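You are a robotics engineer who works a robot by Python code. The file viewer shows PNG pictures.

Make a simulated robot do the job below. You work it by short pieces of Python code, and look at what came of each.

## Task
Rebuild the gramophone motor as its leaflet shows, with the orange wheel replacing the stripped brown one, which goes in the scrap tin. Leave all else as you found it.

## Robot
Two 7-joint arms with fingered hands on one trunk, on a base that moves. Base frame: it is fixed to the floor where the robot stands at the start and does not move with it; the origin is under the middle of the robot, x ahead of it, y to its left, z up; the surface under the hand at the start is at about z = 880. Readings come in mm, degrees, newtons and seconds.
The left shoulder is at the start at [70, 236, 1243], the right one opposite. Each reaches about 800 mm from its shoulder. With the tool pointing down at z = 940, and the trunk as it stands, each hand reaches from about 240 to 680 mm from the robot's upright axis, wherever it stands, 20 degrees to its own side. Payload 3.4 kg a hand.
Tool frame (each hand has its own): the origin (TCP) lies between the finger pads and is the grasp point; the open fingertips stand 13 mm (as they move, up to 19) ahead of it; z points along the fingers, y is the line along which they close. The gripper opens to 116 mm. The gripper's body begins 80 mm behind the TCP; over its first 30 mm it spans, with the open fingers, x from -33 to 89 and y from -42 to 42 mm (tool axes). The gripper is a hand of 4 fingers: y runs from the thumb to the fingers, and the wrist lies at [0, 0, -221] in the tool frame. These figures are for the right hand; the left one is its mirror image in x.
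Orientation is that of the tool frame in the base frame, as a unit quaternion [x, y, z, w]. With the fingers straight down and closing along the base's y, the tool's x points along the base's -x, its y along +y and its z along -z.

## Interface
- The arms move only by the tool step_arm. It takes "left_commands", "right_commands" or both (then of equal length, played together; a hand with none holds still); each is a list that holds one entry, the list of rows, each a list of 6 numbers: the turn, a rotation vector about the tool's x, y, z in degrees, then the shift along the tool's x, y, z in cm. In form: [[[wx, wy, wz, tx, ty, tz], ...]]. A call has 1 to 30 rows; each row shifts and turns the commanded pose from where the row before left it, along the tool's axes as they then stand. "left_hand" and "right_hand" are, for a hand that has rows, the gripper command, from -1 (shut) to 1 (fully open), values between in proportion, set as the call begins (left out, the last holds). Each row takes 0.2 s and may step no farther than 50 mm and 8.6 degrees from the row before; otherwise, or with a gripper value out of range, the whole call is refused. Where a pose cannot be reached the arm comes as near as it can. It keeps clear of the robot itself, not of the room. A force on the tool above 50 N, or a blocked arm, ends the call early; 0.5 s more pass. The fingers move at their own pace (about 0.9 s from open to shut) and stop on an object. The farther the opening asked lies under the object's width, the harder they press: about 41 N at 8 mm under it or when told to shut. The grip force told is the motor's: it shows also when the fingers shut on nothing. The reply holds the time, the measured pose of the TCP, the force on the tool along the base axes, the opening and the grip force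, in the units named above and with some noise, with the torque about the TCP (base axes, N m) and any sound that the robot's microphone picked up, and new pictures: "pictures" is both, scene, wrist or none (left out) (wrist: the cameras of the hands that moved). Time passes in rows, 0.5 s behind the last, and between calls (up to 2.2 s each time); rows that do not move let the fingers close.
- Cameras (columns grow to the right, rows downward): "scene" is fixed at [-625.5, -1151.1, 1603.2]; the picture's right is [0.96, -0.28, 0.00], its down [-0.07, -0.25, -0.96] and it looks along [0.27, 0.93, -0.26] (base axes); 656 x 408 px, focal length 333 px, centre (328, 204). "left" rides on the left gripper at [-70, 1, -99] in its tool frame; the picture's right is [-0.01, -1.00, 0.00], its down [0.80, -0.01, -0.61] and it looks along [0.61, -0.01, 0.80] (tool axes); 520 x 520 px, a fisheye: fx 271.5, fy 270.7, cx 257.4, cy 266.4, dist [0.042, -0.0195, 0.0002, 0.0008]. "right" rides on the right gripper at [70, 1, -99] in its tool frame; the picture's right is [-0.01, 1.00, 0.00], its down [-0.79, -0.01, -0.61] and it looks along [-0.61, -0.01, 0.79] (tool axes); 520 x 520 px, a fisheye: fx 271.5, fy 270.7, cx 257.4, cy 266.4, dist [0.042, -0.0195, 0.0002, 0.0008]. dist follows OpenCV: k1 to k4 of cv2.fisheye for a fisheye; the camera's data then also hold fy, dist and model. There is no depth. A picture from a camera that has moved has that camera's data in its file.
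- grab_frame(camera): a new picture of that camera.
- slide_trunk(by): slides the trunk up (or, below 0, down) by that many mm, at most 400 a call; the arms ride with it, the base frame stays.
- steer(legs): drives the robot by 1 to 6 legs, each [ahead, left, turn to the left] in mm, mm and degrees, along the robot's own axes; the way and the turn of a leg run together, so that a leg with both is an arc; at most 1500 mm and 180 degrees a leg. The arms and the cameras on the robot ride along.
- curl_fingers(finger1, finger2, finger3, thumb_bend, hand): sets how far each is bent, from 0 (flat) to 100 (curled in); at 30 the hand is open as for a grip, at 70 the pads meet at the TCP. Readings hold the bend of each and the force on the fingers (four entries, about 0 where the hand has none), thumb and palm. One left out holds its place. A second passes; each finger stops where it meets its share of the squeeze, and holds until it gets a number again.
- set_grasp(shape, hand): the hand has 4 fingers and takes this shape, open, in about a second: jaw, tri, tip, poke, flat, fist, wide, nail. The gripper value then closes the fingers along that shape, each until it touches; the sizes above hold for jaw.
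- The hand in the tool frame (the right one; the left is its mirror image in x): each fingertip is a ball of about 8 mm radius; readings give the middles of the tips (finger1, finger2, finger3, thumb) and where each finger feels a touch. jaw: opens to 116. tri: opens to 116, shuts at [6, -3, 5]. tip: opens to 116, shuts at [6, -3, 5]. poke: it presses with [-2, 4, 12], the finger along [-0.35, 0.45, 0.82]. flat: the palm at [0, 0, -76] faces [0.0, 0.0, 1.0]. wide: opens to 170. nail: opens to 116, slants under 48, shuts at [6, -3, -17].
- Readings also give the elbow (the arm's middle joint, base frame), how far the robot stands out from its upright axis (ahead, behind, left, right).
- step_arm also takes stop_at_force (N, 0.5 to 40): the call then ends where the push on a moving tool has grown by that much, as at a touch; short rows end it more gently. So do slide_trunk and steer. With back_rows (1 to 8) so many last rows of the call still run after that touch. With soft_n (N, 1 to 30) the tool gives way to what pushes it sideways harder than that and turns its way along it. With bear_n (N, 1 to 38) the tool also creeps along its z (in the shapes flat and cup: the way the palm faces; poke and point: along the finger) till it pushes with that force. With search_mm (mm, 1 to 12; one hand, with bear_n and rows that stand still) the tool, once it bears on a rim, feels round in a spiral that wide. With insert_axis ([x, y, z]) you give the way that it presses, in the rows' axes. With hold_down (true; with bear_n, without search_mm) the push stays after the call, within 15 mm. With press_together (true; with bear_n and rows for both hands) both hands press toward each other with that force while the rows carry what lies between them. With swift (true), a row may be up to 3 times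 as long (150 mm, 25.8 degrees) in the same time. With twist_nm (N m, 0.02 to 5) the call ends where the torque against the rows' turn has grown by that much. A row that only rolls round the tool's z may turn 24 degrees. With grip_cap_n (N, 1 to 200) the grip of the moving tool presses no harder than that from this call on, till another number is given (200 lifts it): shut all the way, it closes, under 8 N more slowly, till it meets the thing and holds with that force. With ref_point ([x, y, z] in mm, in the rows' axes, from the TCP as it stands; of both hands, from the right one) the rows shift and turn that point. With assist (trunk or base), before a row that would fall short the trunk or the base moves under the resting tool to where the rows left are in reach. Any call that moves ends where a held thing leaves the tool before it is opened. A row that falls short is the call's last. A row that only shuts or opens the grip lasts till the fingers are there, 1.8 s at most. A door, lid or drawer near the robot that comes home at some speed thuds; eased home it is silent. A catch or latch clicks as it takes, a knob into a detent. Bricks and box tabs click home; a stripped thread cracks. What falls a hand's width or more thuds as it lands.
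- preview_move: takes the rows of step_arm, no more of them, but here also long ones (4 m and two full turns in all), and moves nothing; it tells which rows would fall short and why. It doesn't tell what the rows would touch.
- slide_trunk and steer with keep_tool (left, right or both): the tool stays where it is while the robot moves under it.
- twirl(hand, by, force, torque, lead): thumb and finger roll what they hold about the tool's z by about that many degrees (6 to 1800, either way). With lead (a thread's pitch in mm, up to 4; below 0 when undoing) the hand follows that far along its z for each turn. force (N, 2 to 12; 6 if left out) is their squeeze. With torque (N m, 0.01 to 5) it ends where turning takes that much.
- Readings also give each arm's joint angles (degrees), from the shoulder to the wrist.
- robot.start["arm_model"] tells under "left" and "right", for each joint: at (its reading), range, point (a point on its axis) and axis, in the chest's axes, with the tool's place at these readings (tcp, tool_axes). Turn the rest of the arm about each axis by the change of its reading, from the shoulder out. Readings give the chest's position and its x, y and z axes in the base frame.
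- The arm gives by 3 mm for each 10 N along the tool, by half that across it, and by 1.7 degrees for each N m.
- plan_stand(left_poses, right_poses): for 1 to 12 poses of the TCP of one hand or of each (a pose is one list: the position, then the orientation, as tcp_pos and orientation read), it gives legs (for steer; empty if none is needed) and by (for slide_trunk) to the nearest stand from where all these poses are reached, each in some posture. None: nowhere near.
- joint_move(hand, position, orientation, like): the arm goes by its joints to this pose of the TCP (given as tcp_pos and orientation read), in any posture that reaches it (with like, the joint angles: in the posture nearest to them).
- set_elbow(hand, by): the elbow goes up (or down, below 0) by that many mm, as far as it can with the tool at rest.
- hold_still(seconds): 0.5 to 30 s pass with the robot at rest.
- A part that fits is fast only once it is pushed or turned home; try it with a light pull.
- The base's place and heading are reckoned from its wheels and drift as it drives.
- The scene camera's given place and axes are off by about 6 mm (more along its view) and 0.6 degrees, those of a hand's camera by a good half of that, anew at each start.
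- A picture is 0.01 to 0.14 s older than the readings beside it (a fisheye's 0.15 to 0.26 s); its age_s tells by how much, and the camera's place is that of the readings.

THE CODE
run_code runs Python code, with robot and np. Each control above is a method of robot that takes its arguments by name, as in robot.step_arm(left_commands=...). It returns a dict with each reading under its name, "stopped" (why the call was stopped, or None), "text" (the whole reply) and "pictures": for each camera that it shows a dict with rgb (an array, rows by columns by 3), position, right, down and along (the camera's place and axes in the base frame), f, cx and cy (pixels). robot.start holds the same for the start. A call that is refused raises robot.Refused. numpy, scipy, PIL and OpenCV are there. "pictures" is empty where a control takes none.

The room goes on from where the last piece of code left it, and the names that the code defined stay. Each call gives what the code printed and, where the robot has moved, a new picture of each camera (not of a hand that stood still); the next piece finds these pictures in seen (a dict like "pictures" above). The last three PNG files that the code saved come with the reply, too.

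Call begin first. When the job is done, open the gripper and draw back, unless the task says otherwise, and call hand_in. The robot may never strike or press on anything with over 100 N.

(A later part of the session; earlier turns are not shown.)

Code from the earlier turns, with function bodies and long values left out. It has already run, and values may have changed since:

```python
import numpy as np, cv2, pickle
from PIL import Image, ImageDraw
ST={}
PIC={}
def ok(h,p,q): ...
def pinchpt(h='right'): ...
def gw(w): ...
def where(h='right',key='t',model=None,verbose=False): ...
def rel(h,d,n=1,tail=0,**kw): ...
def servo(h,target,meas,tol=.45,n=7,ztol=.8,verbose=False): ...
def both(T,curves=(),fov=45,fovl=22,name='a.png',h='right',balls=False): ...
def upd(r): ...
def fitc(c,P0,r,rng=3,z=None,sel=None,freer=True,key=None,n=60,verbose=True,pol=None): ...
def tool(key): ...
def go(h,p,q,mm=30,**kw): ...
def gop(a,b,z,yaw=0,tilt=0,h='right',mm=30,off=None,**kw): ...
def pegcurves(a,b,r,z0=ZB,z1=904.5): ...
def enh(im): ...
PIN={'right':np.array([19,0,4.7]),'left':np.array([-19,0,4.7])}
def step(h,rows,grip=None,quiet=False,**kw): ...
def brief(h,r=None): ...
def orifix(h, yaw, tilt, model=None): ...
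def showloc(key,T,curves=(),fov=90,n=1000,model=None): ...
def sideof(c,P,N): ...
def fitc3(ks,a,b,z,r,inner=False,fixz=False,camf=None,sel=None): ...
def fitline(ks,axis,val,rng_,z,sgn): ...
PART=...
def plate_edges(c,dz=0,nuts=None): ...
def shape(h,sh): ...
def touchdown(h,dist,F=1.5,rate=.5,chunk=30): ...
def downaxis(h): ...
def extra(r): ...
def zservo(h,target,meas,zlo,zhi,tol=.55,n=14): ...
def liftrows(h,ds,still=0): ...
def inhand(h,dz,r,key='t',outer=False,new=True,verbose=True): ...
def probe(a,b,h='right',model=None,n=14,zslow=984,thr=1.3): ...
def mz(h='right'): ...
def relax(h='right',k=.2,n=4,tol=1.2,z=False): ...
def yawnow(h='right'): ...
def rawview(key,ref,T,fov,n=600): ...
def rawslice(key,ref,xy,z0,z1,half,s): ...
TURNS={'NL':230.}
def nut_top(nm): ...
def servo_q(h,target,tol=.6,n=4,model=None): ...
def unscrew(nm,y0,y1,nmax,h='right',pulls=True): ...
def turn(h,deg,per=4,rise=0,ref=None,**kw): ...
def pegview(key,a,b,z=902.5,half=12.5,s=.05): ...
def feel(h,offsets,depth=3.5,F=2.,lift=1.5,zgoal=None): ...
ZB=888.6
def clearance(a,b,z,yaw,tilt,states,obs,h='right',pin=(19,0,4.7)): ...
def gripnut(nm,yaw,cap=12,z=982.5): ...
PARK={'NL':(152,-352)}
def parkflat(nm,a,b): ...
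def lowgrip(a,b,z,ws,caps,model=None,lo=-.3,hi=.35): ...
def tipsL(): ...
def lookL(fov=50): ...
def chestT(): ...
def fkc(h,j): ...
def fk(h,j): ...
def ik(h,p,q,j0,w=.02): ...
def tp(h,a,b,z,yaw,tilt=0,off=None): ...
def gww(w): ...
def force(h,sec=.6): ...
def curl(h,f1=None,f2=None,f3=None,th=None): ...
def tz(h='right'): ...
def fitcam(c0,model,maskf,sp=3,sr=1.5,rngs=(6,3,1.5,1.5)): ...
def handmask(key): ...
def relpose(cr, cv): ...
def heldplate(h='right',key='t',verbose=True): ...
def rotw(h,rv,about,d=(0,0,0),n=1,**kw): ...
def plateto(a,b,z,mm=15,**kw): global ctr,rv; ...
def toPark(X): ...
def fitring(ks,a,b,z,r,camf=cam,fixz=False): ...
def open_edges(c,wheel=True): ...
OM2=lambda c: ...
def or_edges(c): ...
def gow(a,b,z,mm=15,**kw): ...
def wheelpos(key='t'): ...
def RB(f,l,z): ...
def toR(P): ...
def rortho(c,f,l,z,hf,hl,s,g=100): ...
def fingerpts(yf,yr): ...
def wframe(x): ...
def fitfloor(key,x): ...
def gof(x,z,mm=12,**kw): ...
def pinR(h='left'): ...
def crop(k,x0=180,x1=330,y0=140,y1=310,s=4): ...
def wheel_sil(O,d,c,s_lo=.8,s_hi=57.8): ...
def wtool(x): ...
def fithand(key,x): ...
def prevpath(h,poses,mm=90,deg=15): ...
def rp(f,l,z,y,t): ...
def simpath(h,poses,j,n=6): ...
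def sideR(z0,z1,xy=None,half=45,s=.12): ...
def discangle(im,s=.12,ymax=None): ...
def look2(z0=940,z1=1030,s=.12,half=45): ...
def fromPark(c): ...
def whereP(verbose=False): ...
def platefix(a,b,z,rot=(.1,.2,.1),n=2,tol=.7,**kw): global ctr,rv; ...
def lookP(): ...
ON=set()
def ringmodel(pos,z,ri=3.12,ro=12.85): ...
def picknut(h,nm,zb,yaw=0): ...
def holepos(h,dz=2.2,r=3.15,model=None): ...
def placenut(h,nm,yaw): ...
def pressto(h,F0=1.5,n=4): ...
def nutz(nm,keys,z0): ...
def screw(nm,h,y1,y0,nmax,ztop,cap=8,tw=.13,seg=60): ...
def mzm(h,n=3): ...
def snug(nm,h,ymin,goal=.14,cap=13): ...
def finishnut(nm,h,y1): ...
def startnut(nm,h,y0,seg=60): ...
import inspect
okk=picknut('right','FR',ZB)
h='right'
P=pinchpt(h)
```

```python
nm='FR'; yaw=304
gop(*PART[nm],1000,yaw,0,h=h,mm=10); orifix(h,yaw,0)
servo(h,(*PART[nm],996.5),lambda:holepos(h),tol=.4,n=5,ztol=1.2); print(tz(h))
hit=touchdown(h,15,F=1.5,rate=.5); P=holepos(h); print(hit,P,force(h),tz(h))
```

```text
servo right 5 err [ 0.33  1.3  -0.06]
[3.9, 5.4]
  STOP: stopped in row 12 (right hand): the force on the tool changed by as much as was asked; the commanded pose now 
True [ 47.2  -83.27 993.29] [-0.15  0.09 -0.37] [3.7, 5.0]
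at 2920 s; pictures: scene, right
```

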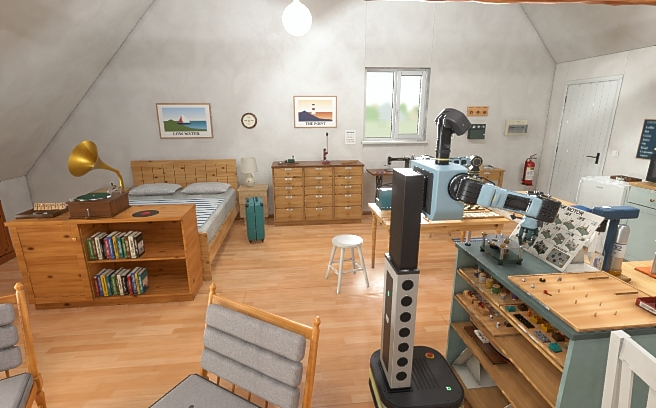

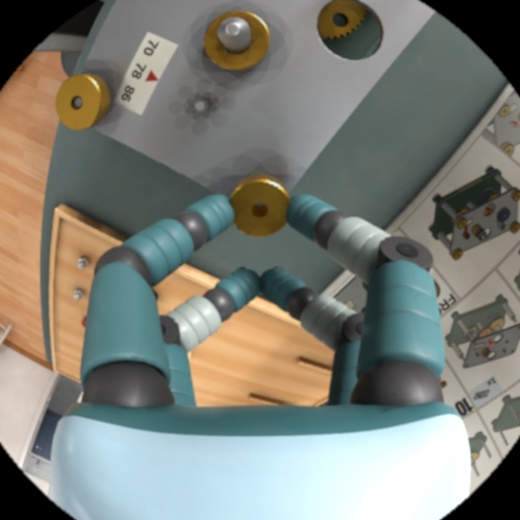

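```python
print(holepos(h),holepos(h))
```

```text
[ 47.24 -83.22 993.27] [ 47.25 -83.25 993.26]
at 2921 s; pictures: scene
```

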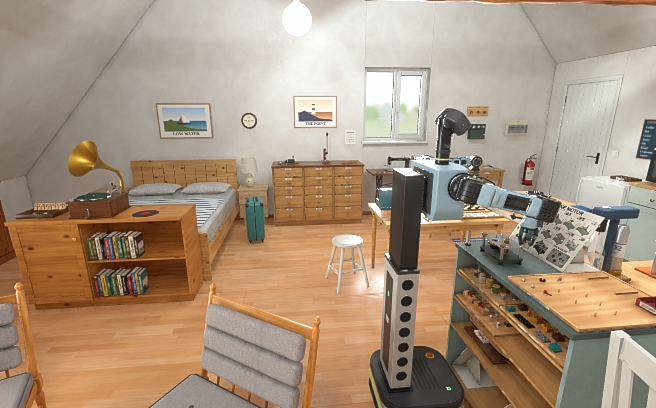

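```python
P=holepos(h); e=np.array(PART['FR'])-P[:2]; rel(h,(e[0]*.8,e[1]*.8,0)); print(holepos(h),force(h,.5))
hit=touchdown(h,9,F=1.5,rate=.4); P=holepos(h); print(hit,P,force(h),tz(h))
```

```text
[ 48.28 -83.21 992.64] [-0.24 -0.33 -0.38]
  STOP: stopped in row 18 (right hand): the force on the tool changed by as much as was asked; the commanded pose now 
True [ 48.01 -82.77 987.02] [ 0.1  -0.64 -1.98] [4.7, 4.8]
at 2929 s; pictures: scene, right
```

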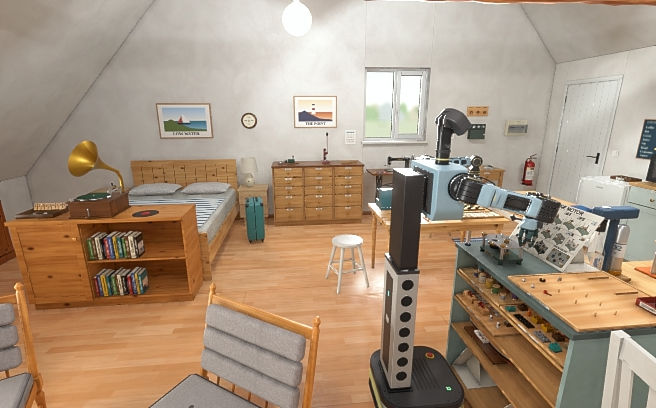

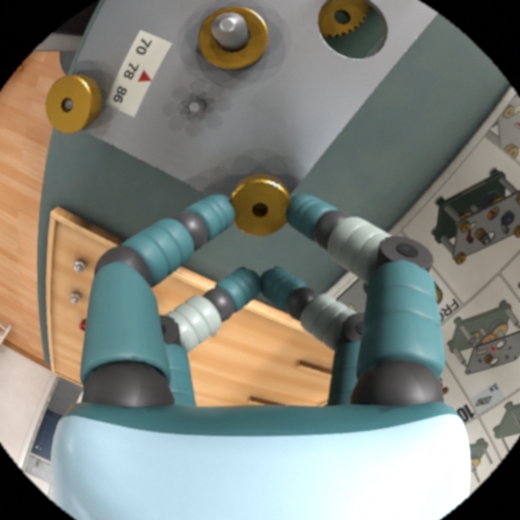

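```python
Fp=startnut('FR',h,212,seg=46); print(Fp,TURNS['FR'])
```

```text
[0.52 2.88 0.06]
259 [-1.1   0.78  0.41] 0.032 [4.4, 5.1]
213 [-1.25  1.15 -1.12] 0.076 [4.6, 5.3]
[ 47.13 -82.64 986.  ]
pull [-1.12  1.12 -3.69] [5.2, 4.7]
-3.69 91.23270174376253
at 2940 s; pictures: scene, right
```

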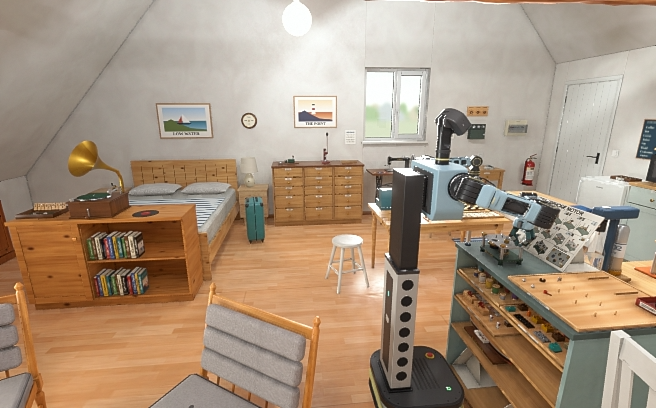

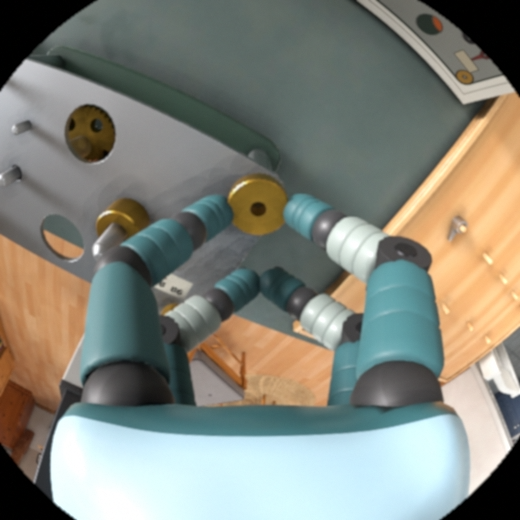

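```python
res,ztop=screw('FR','right',304,212,8,989.5,seg=50); print(res,ztop,TURNS['FR']/360)
```

```text
FR before: nut [ 47.8  -82.3  989.86] turns now 0.51 [(-0.012, [-2.2, 0.6, 1.4]), (0.022, [-1.5, 2.6, 0.5])] ff 7.0 [5.1, 4.2]
FR before: nut [ 47.71 -82.28 989.82] turns now 0.76 [(0.024, [-0.5, 0.2, 0.1]), (0.029, [-1.0, 2.1, -0.2])] ff 7.6 [4.6, 5.0]
FR before: nut [ 47.73 -82.37 989.36] turns now 1.02 [(0.028, [-2.0, 0.2, -0.6]), (0.022, [-3.5, -1.4, -0.2])] ff 7.4 [3.6, 4.2]
FR before: nut [ 47.81 -82.4  989.07] turns now 1.28 [(0.009, [-2.9, -0.1, -0.0]), (0.014, [-1.0, 2.6, -1.8])] ff 6.9 [5.3, 4.8]
FR before: nut [ 47.77 -82.3  988.93] turns now 1.53 [(0.029, [0.8, -1.0, 0.1]), (0.027, [-3.2, -1.1, -0.1])] ff 7.7 [5.2, 4.8]
FR before: nut [ 47.75 -82.37 988.58] turns now 1.79 [(0.062, [0.3, -2.1, -0.1]), (0.059, [-0.3, 1.8, -1.5])] ff 6.9 [4.0, 3.8]
FR before: nut [ 47.75 -82.27 988.6 ] turns now 2.04 [(0.059, [-3.5, -1.4, -0.1]), (0.049, [-1.2, 0.3, 0.4])] ff 7.3 [5.2, 4.7]
FR before: nut [ 47.77 -82.27 988.28] turns now 2.30 [(-0.001, [-0.7, 0.1, 0.1]), (0.055, [-1.9, 1.5, -0.4])] ff 6.8 [5.3, 4.4]
on 988.2760959413828 2.296950567040794
at 3052 s; pictures: scene
```

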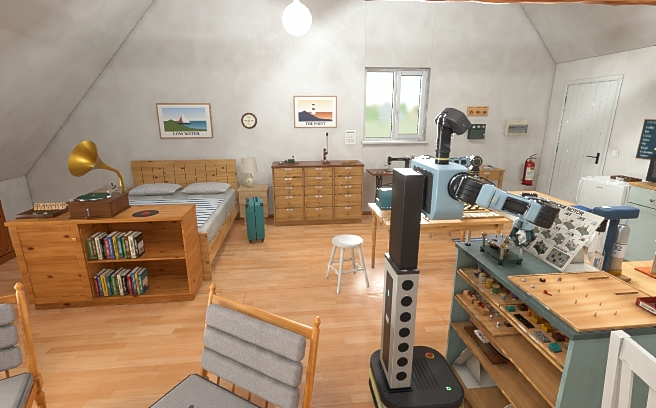

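```python
res,ztop=screw('FR','right',304,212,12,988.0,seg=50); print(res,ztop,TURNS['FR']/360,yawnow('right'))
```

```text
FR before: nut [ 47.72 -82.39 987.83] turns now 2.55 [(-0.005, [2.1, 0.2, -0.1]), (0.024, [-1.4, 2.3, 0.0])] ff 6.3 [3.8, 5.1]
FR before: nut [ 47.81 -82.32 987.61] turns now 2.81 [(0.019, [0.5, -0.3, 1.5]), (0.039, [-0.5, 1.8, 0.4])] ff 8.1 [4.6, 4.4]
FR before: nut [ 47.77 -82.28 987.39] turns now 3.06 [(0.019, [-0.7, -0.4, 1.3]), (0.069, [-0.0, 2.1, 0.3])] ff 7.0 [4.5, 3.9]
FR before: nut [ 47.79 -82.35 986.94] turns now 3.32 [(-0.006, [-0.1, 0.8, 0.4]), (0.035, [1.0, 1.0, -0.0])] ff 7.6 [4.2, 3.7]
FR before: nut [ 47.8  -82.35 986.71] turns now 3.57 [(0.069, [-0.6, -1.2, -0.3]), (0.009, [-1.7, -0.0, -0.0])] ff 7.2 [5.6, 4.6]
FR before: nut [ 47.83 -82.33 986.29] turns now 3.83 [(0.073, [-0.3, -0.6, 1.2]), (0.004, [-1.7, -1.4, 0.2])] ff 8.6 [4.8, 3.3]
FR before: nut [ 47.78 -82.26 986.18] turns now 4.08 [(0.018, [0.4, 2.7, 0.2]), (0.064, [0.7, -0.4, 0.2])] ff 7.9 [3.8, 3.6]
FR before: nut [ 47.78 -82.34 985.86] turns now 4.21 [(0.103, [-2.9, -0.0, -0.1])] ff 7.1 [3.7, 4.2]
tight? 985.8569217246575 4.207419881428849 258.1380984273817
at 3153 s; pictures: scene, right
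```

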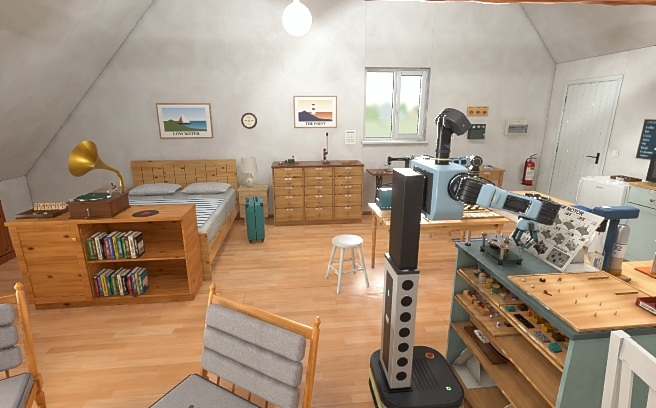

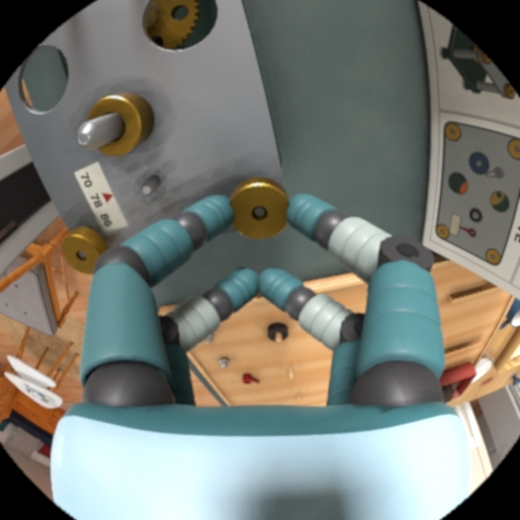

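```python
m=snug('FR','right',208); print(m,TURNS['FR']/360,yawnow('right'))
```

```text
start 0.067 11.5
   250 0.102 12.7 [4.2, 5.3] [-0.1  0.7  0.3]
   242 0.092 11.6 [3.9, 4.8] [-1.6 -1.1 -0.2]
   234 0.096 11.1 [4.7, 5.2] [-5.9 -1.4 -0.1]
   226 0.129 12.0 [4.2, 4.9] [-6.1 -2.4 -0.5]
   218 0.143 11.9 [3.9, 4.7] [-4.9 -1.1 -0.7]
0.143 4.31853099253996 218.3192112888424
at 3170 s; pictures: scene, right
```

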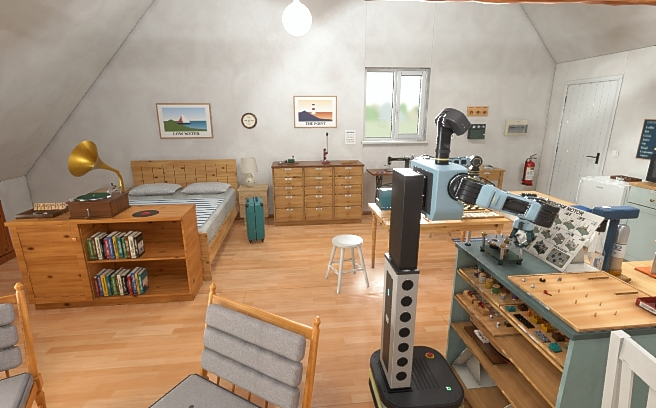

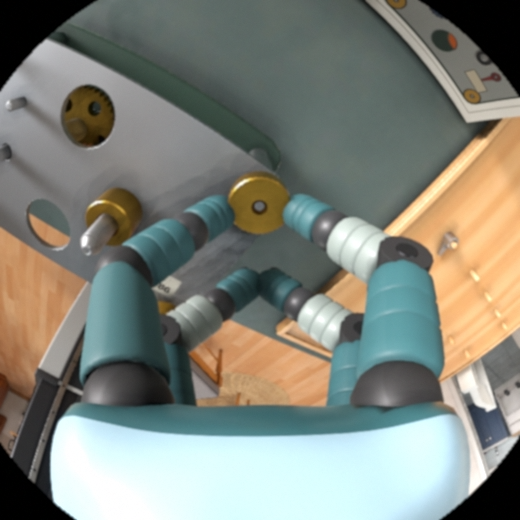

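```python
def regrip(nm,h,y1,ztop=985.7):
    o=PIN[h]; ref=(o[0],o[1],4.7)
    step(h,[[0]*6],grip=gw(33),quiet=True); where(h,key='k0')
    turn(h,y1-yawnow(h),14,world=True,swift=True,ref=ref); orifix(h,y1,0)
    e=servo_q(h,(*PART[nm],max(982.7,ztop-3.4)),tol=.6,n=3); x=nutz(nm,['k0','t'],ztop); print(nm,x)
    step(h,[[0]*6]*2,grip=gw(15),quiet=True,grip_cap_n=8); print(ST[h+'_finger forces'],ST[h+'_contact_force'],mzm(h))
regrip('FR','right',304)
m=snug('FR','right',250,goal=.15); print(m,TURNS['FR']/360,yawnow('right'))
```

```text
FR [ 47.79 -82.27 985.92   3.31]
[7.4, 0.0, 0.1, 0.0, 7.6, 0.1] [-0.8, -1.3, -0.3] -0.014
start -0.011 13.1
   297 0.111 12.5 [4.8, 4.7] [-2.  -1.2  0.8]
   288 0.122 14.2 [3.5, 5.5] [-1.8  0.7  0.6]
   280 0.151 15.0 [5.4, 4.8] [1.1 1.3 0.6]
0.151 4.385197659206627 280.4895771629946
at 3191 s; pictures: scene, right
```

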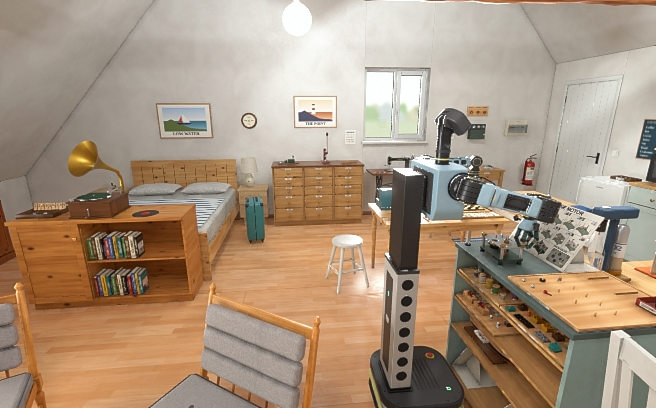

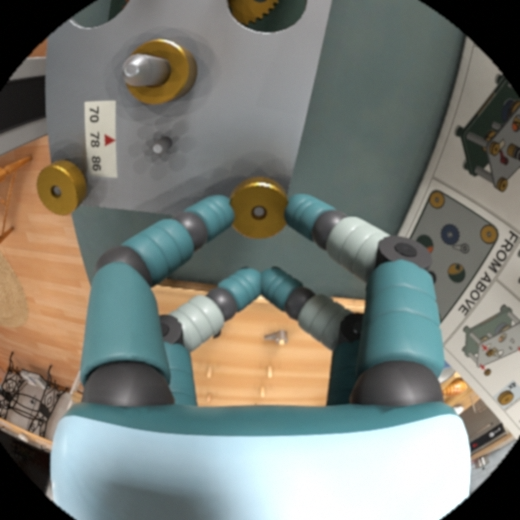

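```python
x=finishnut('FR','right',304)
rel('right',(0,0,15),2)
gop(-20,-170,1045,304,0,h='right',mm=30)
turn('right',0-yawnow('right'),8,world=True)
gop(40,-290,1060,0,0,h='right',mm=30)
print(pinchpt('right'),yawnow('right'),pinchpt('left'),yawnow('left'), ST['left_joint angles'])
print(ok)
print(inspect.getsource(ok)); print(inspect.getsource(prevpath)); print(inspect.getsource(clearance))
```

```text
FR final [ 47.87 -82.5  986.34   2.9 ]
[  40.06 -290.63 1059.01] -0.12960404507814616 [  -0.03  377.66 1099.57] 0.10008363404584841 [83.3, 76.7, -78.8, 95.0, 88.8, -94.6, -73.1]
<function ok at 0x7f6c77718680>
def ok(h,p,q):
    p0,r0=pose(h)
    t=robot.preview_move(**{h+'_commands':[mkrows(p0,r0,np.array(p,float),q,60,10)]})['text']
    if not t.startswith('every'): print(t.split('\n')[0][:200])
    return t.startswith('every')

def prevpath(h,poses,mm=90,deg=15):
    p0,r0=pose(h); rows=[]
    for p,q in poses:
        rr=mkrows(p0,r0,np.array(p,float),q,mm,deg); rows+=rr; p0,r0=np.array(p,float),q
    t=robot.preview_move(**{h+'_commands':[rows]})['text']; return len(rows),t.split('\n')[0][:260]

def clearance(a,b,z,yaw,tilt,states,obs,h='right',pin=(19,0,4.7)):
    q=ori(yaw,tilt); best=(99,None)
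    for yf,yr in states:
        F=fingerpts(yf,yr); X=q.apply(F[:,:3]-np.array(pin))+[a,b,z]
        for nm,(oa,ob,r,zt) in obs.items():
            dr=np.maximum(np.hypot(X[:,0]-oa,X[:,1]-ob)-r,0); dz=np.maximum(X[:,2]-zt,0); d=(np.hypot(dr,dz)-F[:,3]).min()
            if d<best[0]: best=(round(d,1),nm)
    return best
at 3209 s; pictures: scene, right
```

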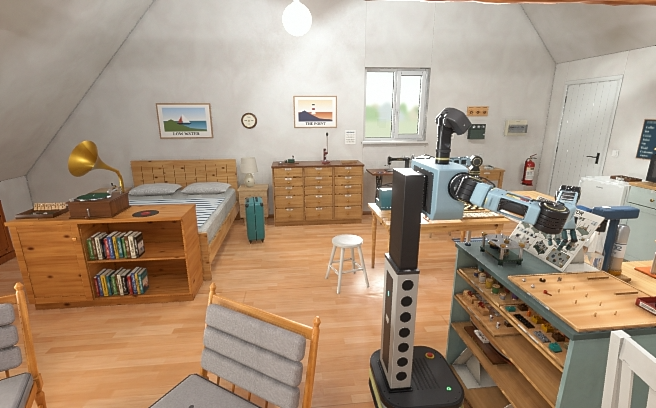

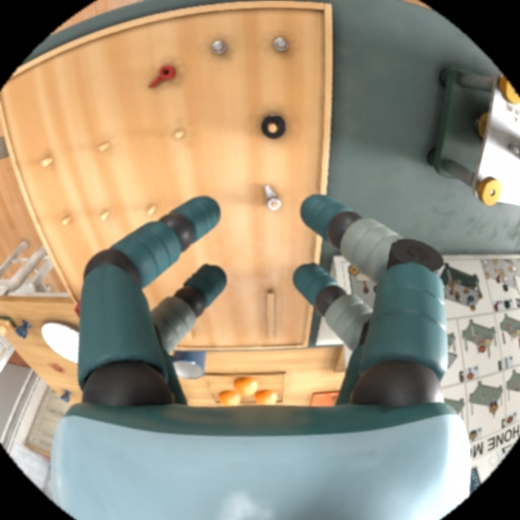

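```python
h='left'
print(prevpath(h,[tp(h,*PARK['FL'],1040,0),tp(h,*PARK['FL'],892,0),tp(h,*PARK['FL'],1030,0),tp(h,*PART['FL'],1030,0),tp(h,*PART['FL'],1030,140),tp(h,*PART['FL'],985,140),tp(h,*PART['FL'],985,0)]))
gop(*PARK['FL'],1040,0,0,h=h); print(pinchpt(h))
```

```text
(30, 'every row is in reach')
[  51.2   179.34 1039.19]
at 3212 s; pictures: scene, left
```

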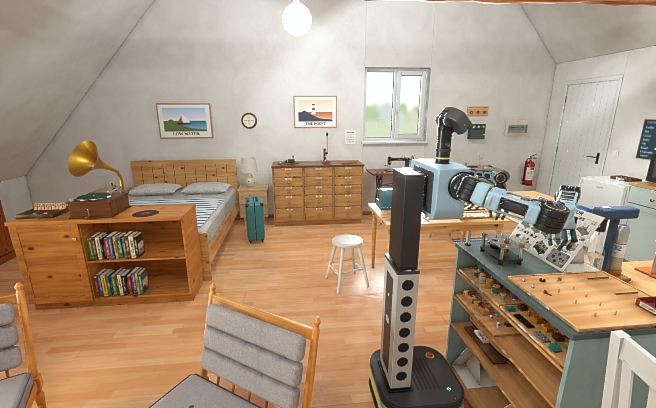

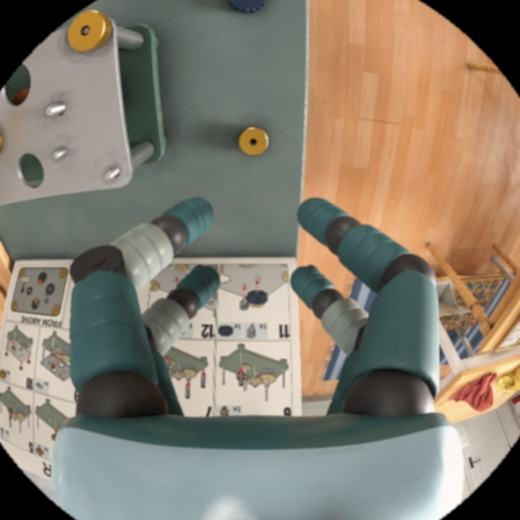

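```python
okk=picknut('left','FL',880.); print(okk)
```

```text
fitc [ 52.27 175.61 892.4 ] r 3.15 n 60 med 0.03
    [ 52.76 176.   893.51] 0.1
    [ 52.1  176.14 892.3 ] 0.7
    [ 52.45 176.04 890.12] -0.6
    [ 51.52 176.11 889.56] 0.5
    [ 51.59 176.13 889.37] 1.2
    [ 52.34 176.04 889.76] 2.1
zservo 5 [ 51.85 176.04 890.87] Fz 0.3
  w 19.8 g 7.9 ff [7.1, 0.0, 0.1, 0.0, 7.1, 0.0] tips [[-18.9, 18.4, 4.7], [18.3, 6.0, 1.1], [19.2, -6.5, 1.2], [-19.5, -18.1, 4.3]] {'left_touch': [[-18.3, 12.9, 4.4], None, None, [-18.8, -12.3, 4.3]]}
held [4.3, 4.4]
True
at 3235 s; pictures: scene, left
```

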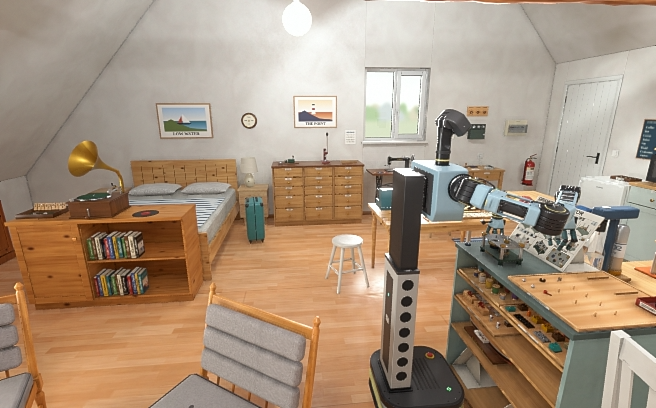

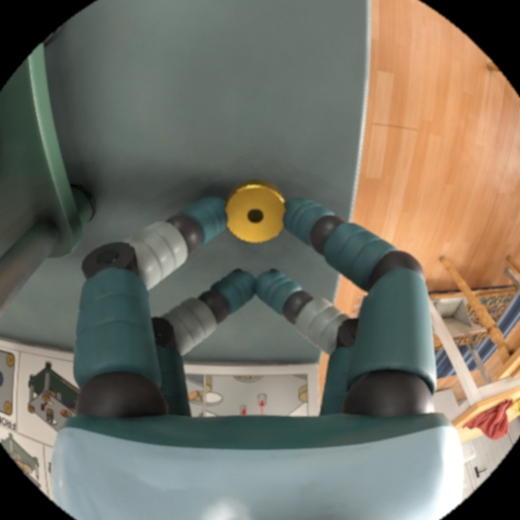

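```python
h='left'; nm='FL'; yaw=140
rel(h,(0,0,20),2); P=pinchpt(h); gop(P[0],P[1],1030,0,0,h=h,mm=22); print(tz(h)); gop(*PART[nm],1030,0,0,h=h,mm=20)
turn(h,yaw-yawnow(h),8,world=True); print(tz(h),yawnow(h))
gop(*PART[nm],1000,yaw,0,h=h,mm=10); orifix(h,yaw,0)
servo(h,(*PART[nm],996.5),lambda:holepos(h),tol=.4,n=6,ztol=1.2); print(tz(h)); print(holepos(h))
```

```text
[4.7, 4.1]
[4.3, 3.8] 140.21120912667627
servo left 2 err [ 0.24 -0.04 -0.61]
[3.7, 4.0]
[ 47.54  83.17 997.08]
at 3248 s; pictures: scene, left
```

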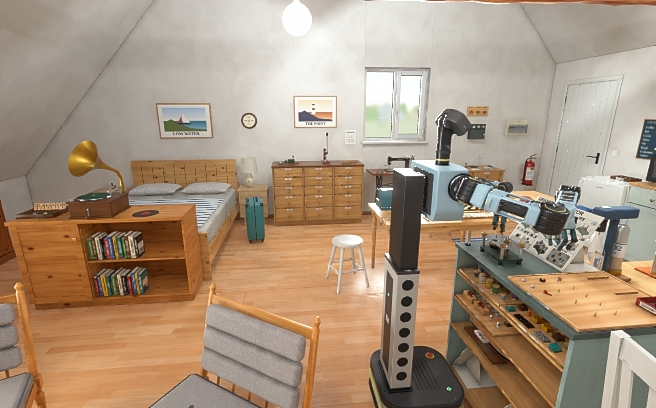

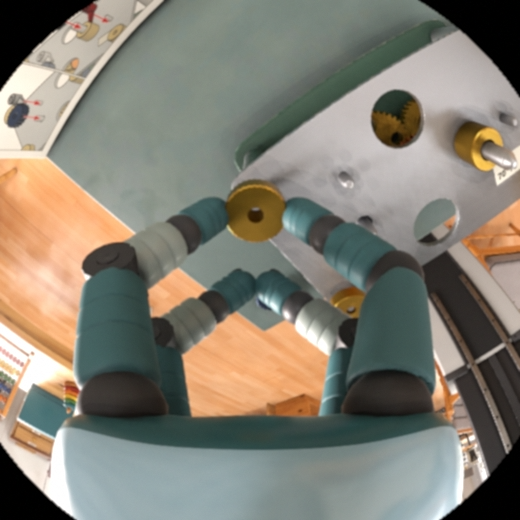

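```python
hit=touchdown(h,13,F=1.5,rate=.45); P=holepos(h); print(hit,P,force(h),tz(h))
```

```text
STOP: stopped in row 25 (left hand): the force on the tool changed by as much as was asked; the commanded pose now l
True [ 46.62  83.92 985.61] [ 0.17  1.24 -1.53] [4.3, 4.3]
at 3255 s; pictures: scene, left
```

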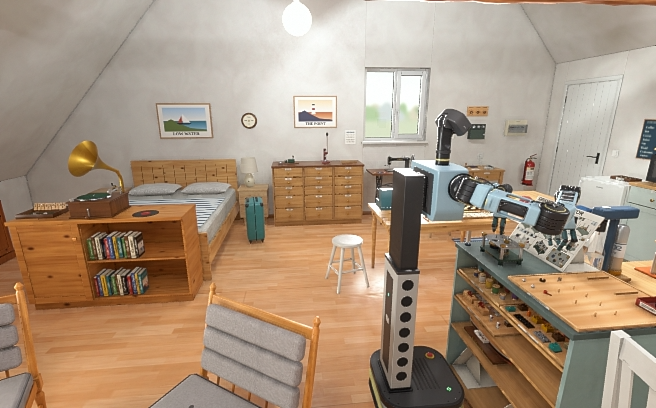

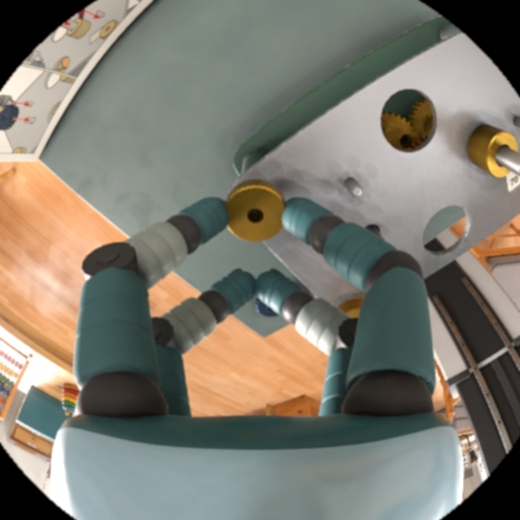

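```python
Fp=startnut('FL',h,0,seg=47); print(Fp,TURNS['FL'])
```

```text
[-0.31  0.97  0.38]
93 [-0.23  0.78  1.08] 0.078 [4.7, 4.3]
46 [0.42 0.25 1.52] 0.017 [4.8, 4.5]
0 [ 0.48 -0.31 -0.21] 0.035 [6.1, 4.4]
[ 48.93  83.17 985.02]
pull [ 0.96 -1.06 -2.27] [5.5, 4.5]
-2.27 140.28473755762815
at 3269 s; pictures: scene, left
```

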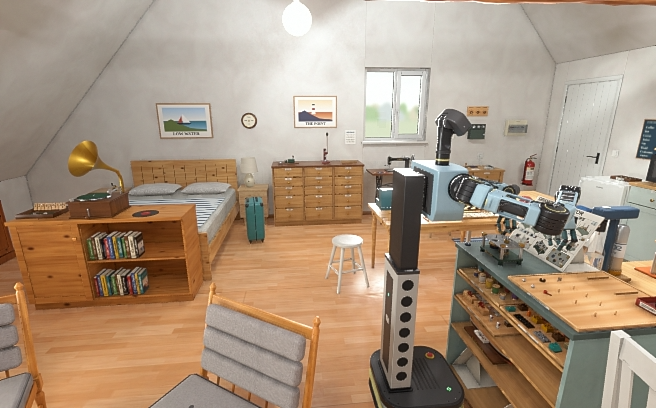

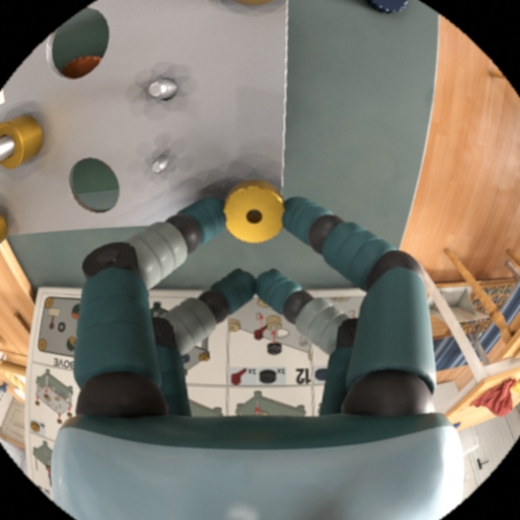

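```python
res,ztop=screw('FL','left',140,0,6,989.3,seg=50); print(res,ztop,TURNS['FL']/360,yawnow('left'))
```

```text
FL before: nut [ 47.48  83.16 989.85] turns now 0.78 [(0.001, [-0.8, -1.6, -0.4]), (0.007, [0.2, 0.3, -0.2]), (0.049, [0.8, -0.1, 0.0])] ff 8.1 [4.4, 4.1]
FL before: nut [ 47.53  83.12 989.49] turns now 1.17 [(0.012, [-2.6, 0.9, -0.2]), (0.01, [-1.7, 0.4, -1.7]), (0.005, [-2.7, 1.4, -0.0])] ff 7.1 [4.0, 4.0]
FL before: nut [ 47.6   83.1  988.89] turns now 1.56 [(0.067, [-1.3, -1.8, -0.2]), (0.025, [-2.8, -0.0, -0.0]), (0.04, [-2.0, -1.3, -0.1])] ff 8.6 [5.7, 4.3]
FL before: nut [ 47.46  83.17 988.61] turns now 1.95 [(0.006, [-1.9, 0.5, 0.1]), (0.059, [-2.7, 0.5, 1.2]), (0.06, [2.3, 1.1, 1.2])] ff 7.9 [5.2, 5.3]
FL before: nut [ 47.57  83.19 988.09] turns now 2.33 [(0.017, [-0.6, -2.0, 0.3]), (0.049, [-0.5, 0.7, 0.1]), (0.042, [-0.4, 1.1, -0.1])] ff 7.4 [4.1, 4.8]
FL before: nut [ 47.49  83.17 987.57] turns now 2.72 [(0.032, [-0.7, -0.2, -0.8]), (-0.025, [-1.2, -0.9, -0.2]), (0.026, [-2.0, 1.3, 0.0])] ff 6.7 [4.1, 4.2]
on 987.567622519985 2.721412032141035 0.2297859323439937
at 3376 s; pictures: scene
```

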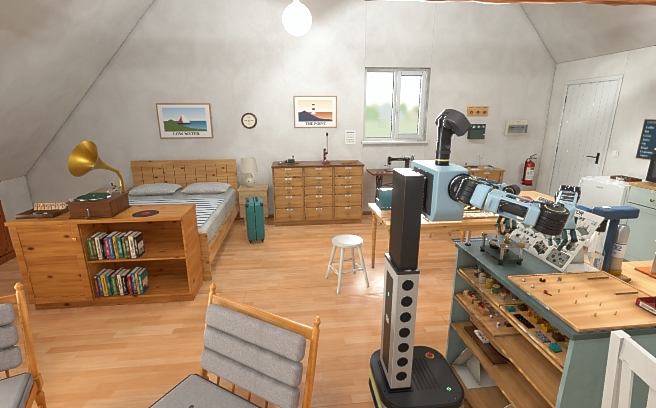

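```python
res,ztop=screw('FL','left',140,0,7,987.2,seg=50); print(res,ztop,TURNS['FL']/360,yawnow('left'))
```

```text
FL before: nut [ 47.44  83.21 987.4 ] turns now 3.11 [(0.028, [1.7, -1.2, 1.2]), (0.024, [-0.8, -0.8, 1.2]), (0.031, [-0.4, 0.5, 1.2])] ff 7.6 [3.5, 4.5]
FL before: nut [ 47.45  83.21 987.02] turns now 3.50 [(0.018, [-3.2, -2.4, -0.4]), (0.027, [-2.7, -1.8, -0.4]), (0.059, [-1.4, -0.0, -0.1])] ff 7.7 [3.6, 5.1]
FL before: nut [ 47.53  83.19 986.49] turns now 3.89 [(0.005, [-1.4, -0.6, 0.4]), (0.0, [-2.2, 0.0, 0.2]), (0.038, [-2.9, 1.3, 0.9])] ff 7.6 [3.8, 4.6]
FL before: nut [ 47.51  83.14 986.02] turns now 4.28 [(0.02, [0.5, 0.4, 0.1]), (0.006, [-1.0, 0.0, 0.3]), (0.068, [-1.9, 1.8, 0.2])] ff 6.1 [4.6, 4.1]
FL before: nut [ 47.5   83.17 985.84] turns now 4.41 [(0.116, [-2.1, 0.4, 0.3])] ff 7.3 [4.3, 4.4]
tight? 985.8398638053785 4.405080736749889 93.43319846590148
at 3460 s; pictures: scene, left
```

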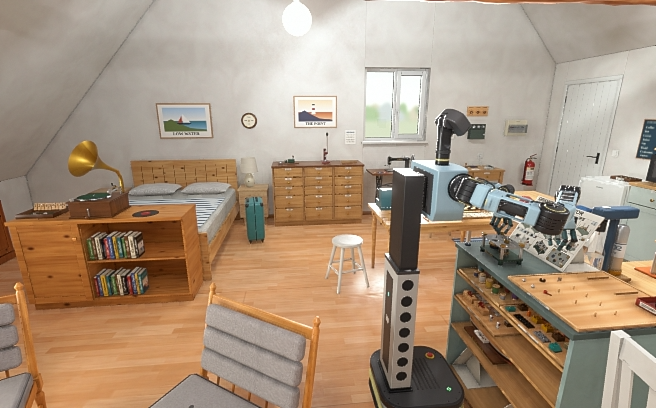

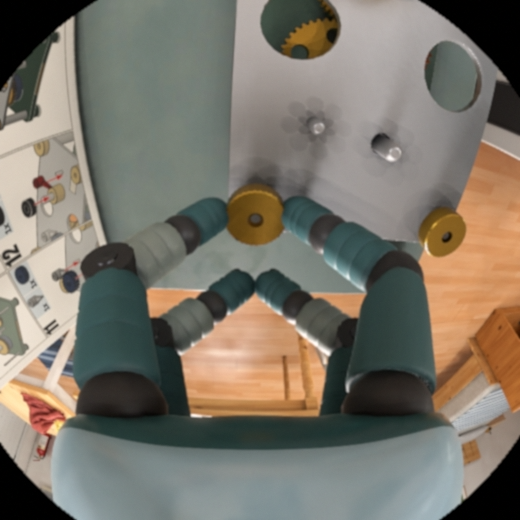

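```python
m=snug('FL','left',30,goal=.145); print(m,TURNS['FL']/360,yawnow('left'))
x=finishnut('FL','left',0); print(ON,pinchpt('left'))
```

```text
start 0.104 11.7
   86 0.153 11.8 [3.6, 4.1] [-0.7  1.6  0.1]
0.153 4.427302958972112 85.6109841142148
FL final [ 47.63  82.54 986.73   3.19]
{'FR', 'NL', 'FL', 'NR'} [  47.25   81.52 1027.09]
at 3470 s; pictures: scene, left
```

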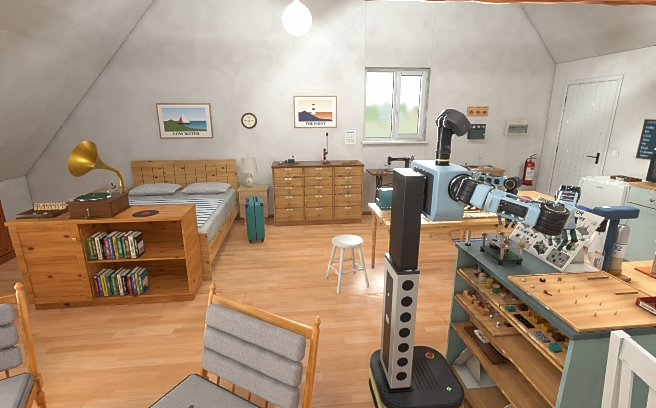

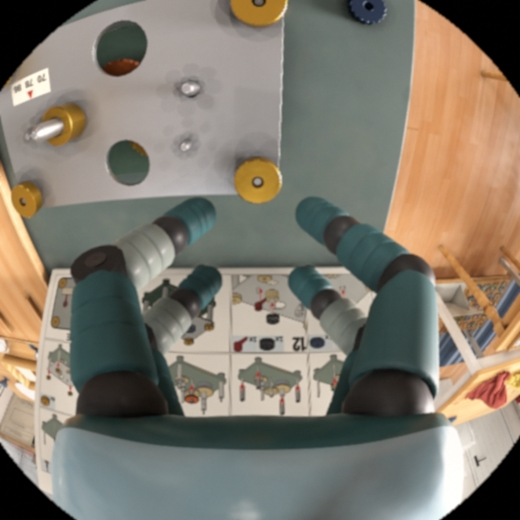

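```python
Image.fromarray(np.vstack([np.hstack([PIC[k]['rgb'] for k in ks]) for ks in (('leaf2','leaf3','leaf4'),('leaf5','leaf6','leaf7'))])).save('a.png')
Image.fromarray(np.vstack([np.hstack([PIC[k]['rgb'] for k in ks]) for ks in (('ratchet_pre','pawl_pre','pawl_grip'),('ratchet_grip','ratchet_held','ratchet_down'))])).save('b.png')
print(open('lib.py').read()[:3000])
```

```text
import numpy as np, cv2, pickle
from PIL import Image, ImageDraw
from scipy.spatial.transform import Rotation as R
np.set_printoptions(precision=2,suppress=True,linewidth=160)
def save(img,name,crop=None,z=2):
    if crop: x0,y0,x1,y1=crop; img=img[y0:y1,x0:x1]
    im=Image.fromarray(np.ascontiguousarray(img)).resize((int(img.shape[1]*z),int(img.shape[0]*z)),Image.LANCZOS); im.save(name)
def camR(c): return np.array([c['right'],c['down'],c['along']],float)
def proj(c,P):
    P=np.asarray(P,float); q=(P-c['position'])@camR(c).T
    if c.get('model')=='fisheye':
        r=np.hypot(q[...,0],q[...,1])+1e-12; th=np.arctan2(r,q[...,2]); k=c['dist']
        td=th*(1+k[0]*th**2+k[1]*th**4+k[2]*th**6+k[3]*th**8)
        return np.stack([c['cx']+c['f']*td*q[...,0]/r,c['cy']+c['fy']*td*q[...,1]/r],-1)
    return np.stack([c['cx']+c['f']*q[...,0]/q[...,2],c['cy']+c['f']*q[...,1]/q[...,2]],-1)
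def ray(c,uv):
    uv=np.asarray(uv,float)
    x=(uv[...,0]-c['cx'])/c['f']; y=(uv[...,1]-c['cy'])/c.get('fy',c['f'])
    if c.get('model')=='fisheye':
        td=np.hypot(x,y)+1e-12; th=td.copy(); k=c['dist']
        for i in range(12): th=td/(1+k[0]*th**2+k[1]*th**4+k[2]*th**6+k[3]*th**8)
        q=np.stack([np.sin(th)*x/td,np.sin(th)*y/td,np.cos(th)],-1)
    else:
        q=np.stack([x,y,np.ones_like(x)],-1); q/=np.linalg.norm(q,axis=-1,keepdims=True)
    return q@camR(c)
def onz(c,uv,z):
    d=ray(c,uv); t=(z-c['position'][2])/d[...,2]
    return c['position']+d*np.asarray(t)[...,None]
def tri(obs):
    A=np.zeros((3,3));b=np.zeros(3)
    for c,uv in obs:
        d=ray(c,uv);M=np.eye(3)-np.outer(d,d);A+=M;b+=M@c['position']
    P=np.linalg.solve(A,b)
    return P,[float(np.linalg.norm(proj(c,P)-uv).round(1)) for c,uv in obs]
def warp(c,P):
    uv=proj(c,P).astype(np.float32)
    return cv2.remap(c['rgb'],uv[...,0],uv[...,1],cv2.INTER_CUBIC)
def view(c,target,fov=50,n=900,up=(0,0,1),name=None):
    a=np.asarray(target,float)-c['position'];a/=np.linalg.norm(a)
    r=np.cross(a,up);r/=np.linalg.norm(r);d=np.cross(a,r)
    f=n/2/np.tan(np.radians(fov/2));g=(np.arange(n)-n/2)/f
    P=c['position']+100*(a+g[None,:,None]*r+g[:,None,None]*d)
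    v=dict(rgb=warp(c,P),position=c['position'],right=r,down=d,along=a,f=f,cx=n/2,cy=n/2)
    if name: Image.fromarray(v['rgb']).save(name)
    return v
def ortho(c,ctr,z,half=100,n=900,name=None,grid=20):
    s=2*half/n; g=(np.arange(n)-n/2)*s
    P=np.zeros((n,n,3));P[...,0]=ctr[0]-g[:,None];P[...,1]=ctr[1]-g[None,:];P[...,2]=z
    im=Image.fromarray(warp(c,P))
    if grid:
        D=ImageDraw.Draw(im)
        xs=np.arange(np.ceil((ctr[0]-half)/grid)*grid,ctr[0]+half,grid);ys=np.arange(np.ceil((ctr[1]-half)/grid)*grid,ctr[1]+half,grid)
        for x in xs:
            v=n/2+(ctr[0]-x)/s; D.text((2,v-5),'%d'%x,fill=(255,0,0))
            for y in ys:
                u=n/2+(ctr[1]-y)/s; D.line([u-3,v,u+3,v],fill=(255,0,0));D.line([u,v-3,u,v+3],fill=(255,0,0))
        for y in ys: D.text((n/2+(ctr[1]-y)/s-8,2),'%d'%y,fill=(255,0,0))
at 3470 s; pictures: a.png, b.png
```

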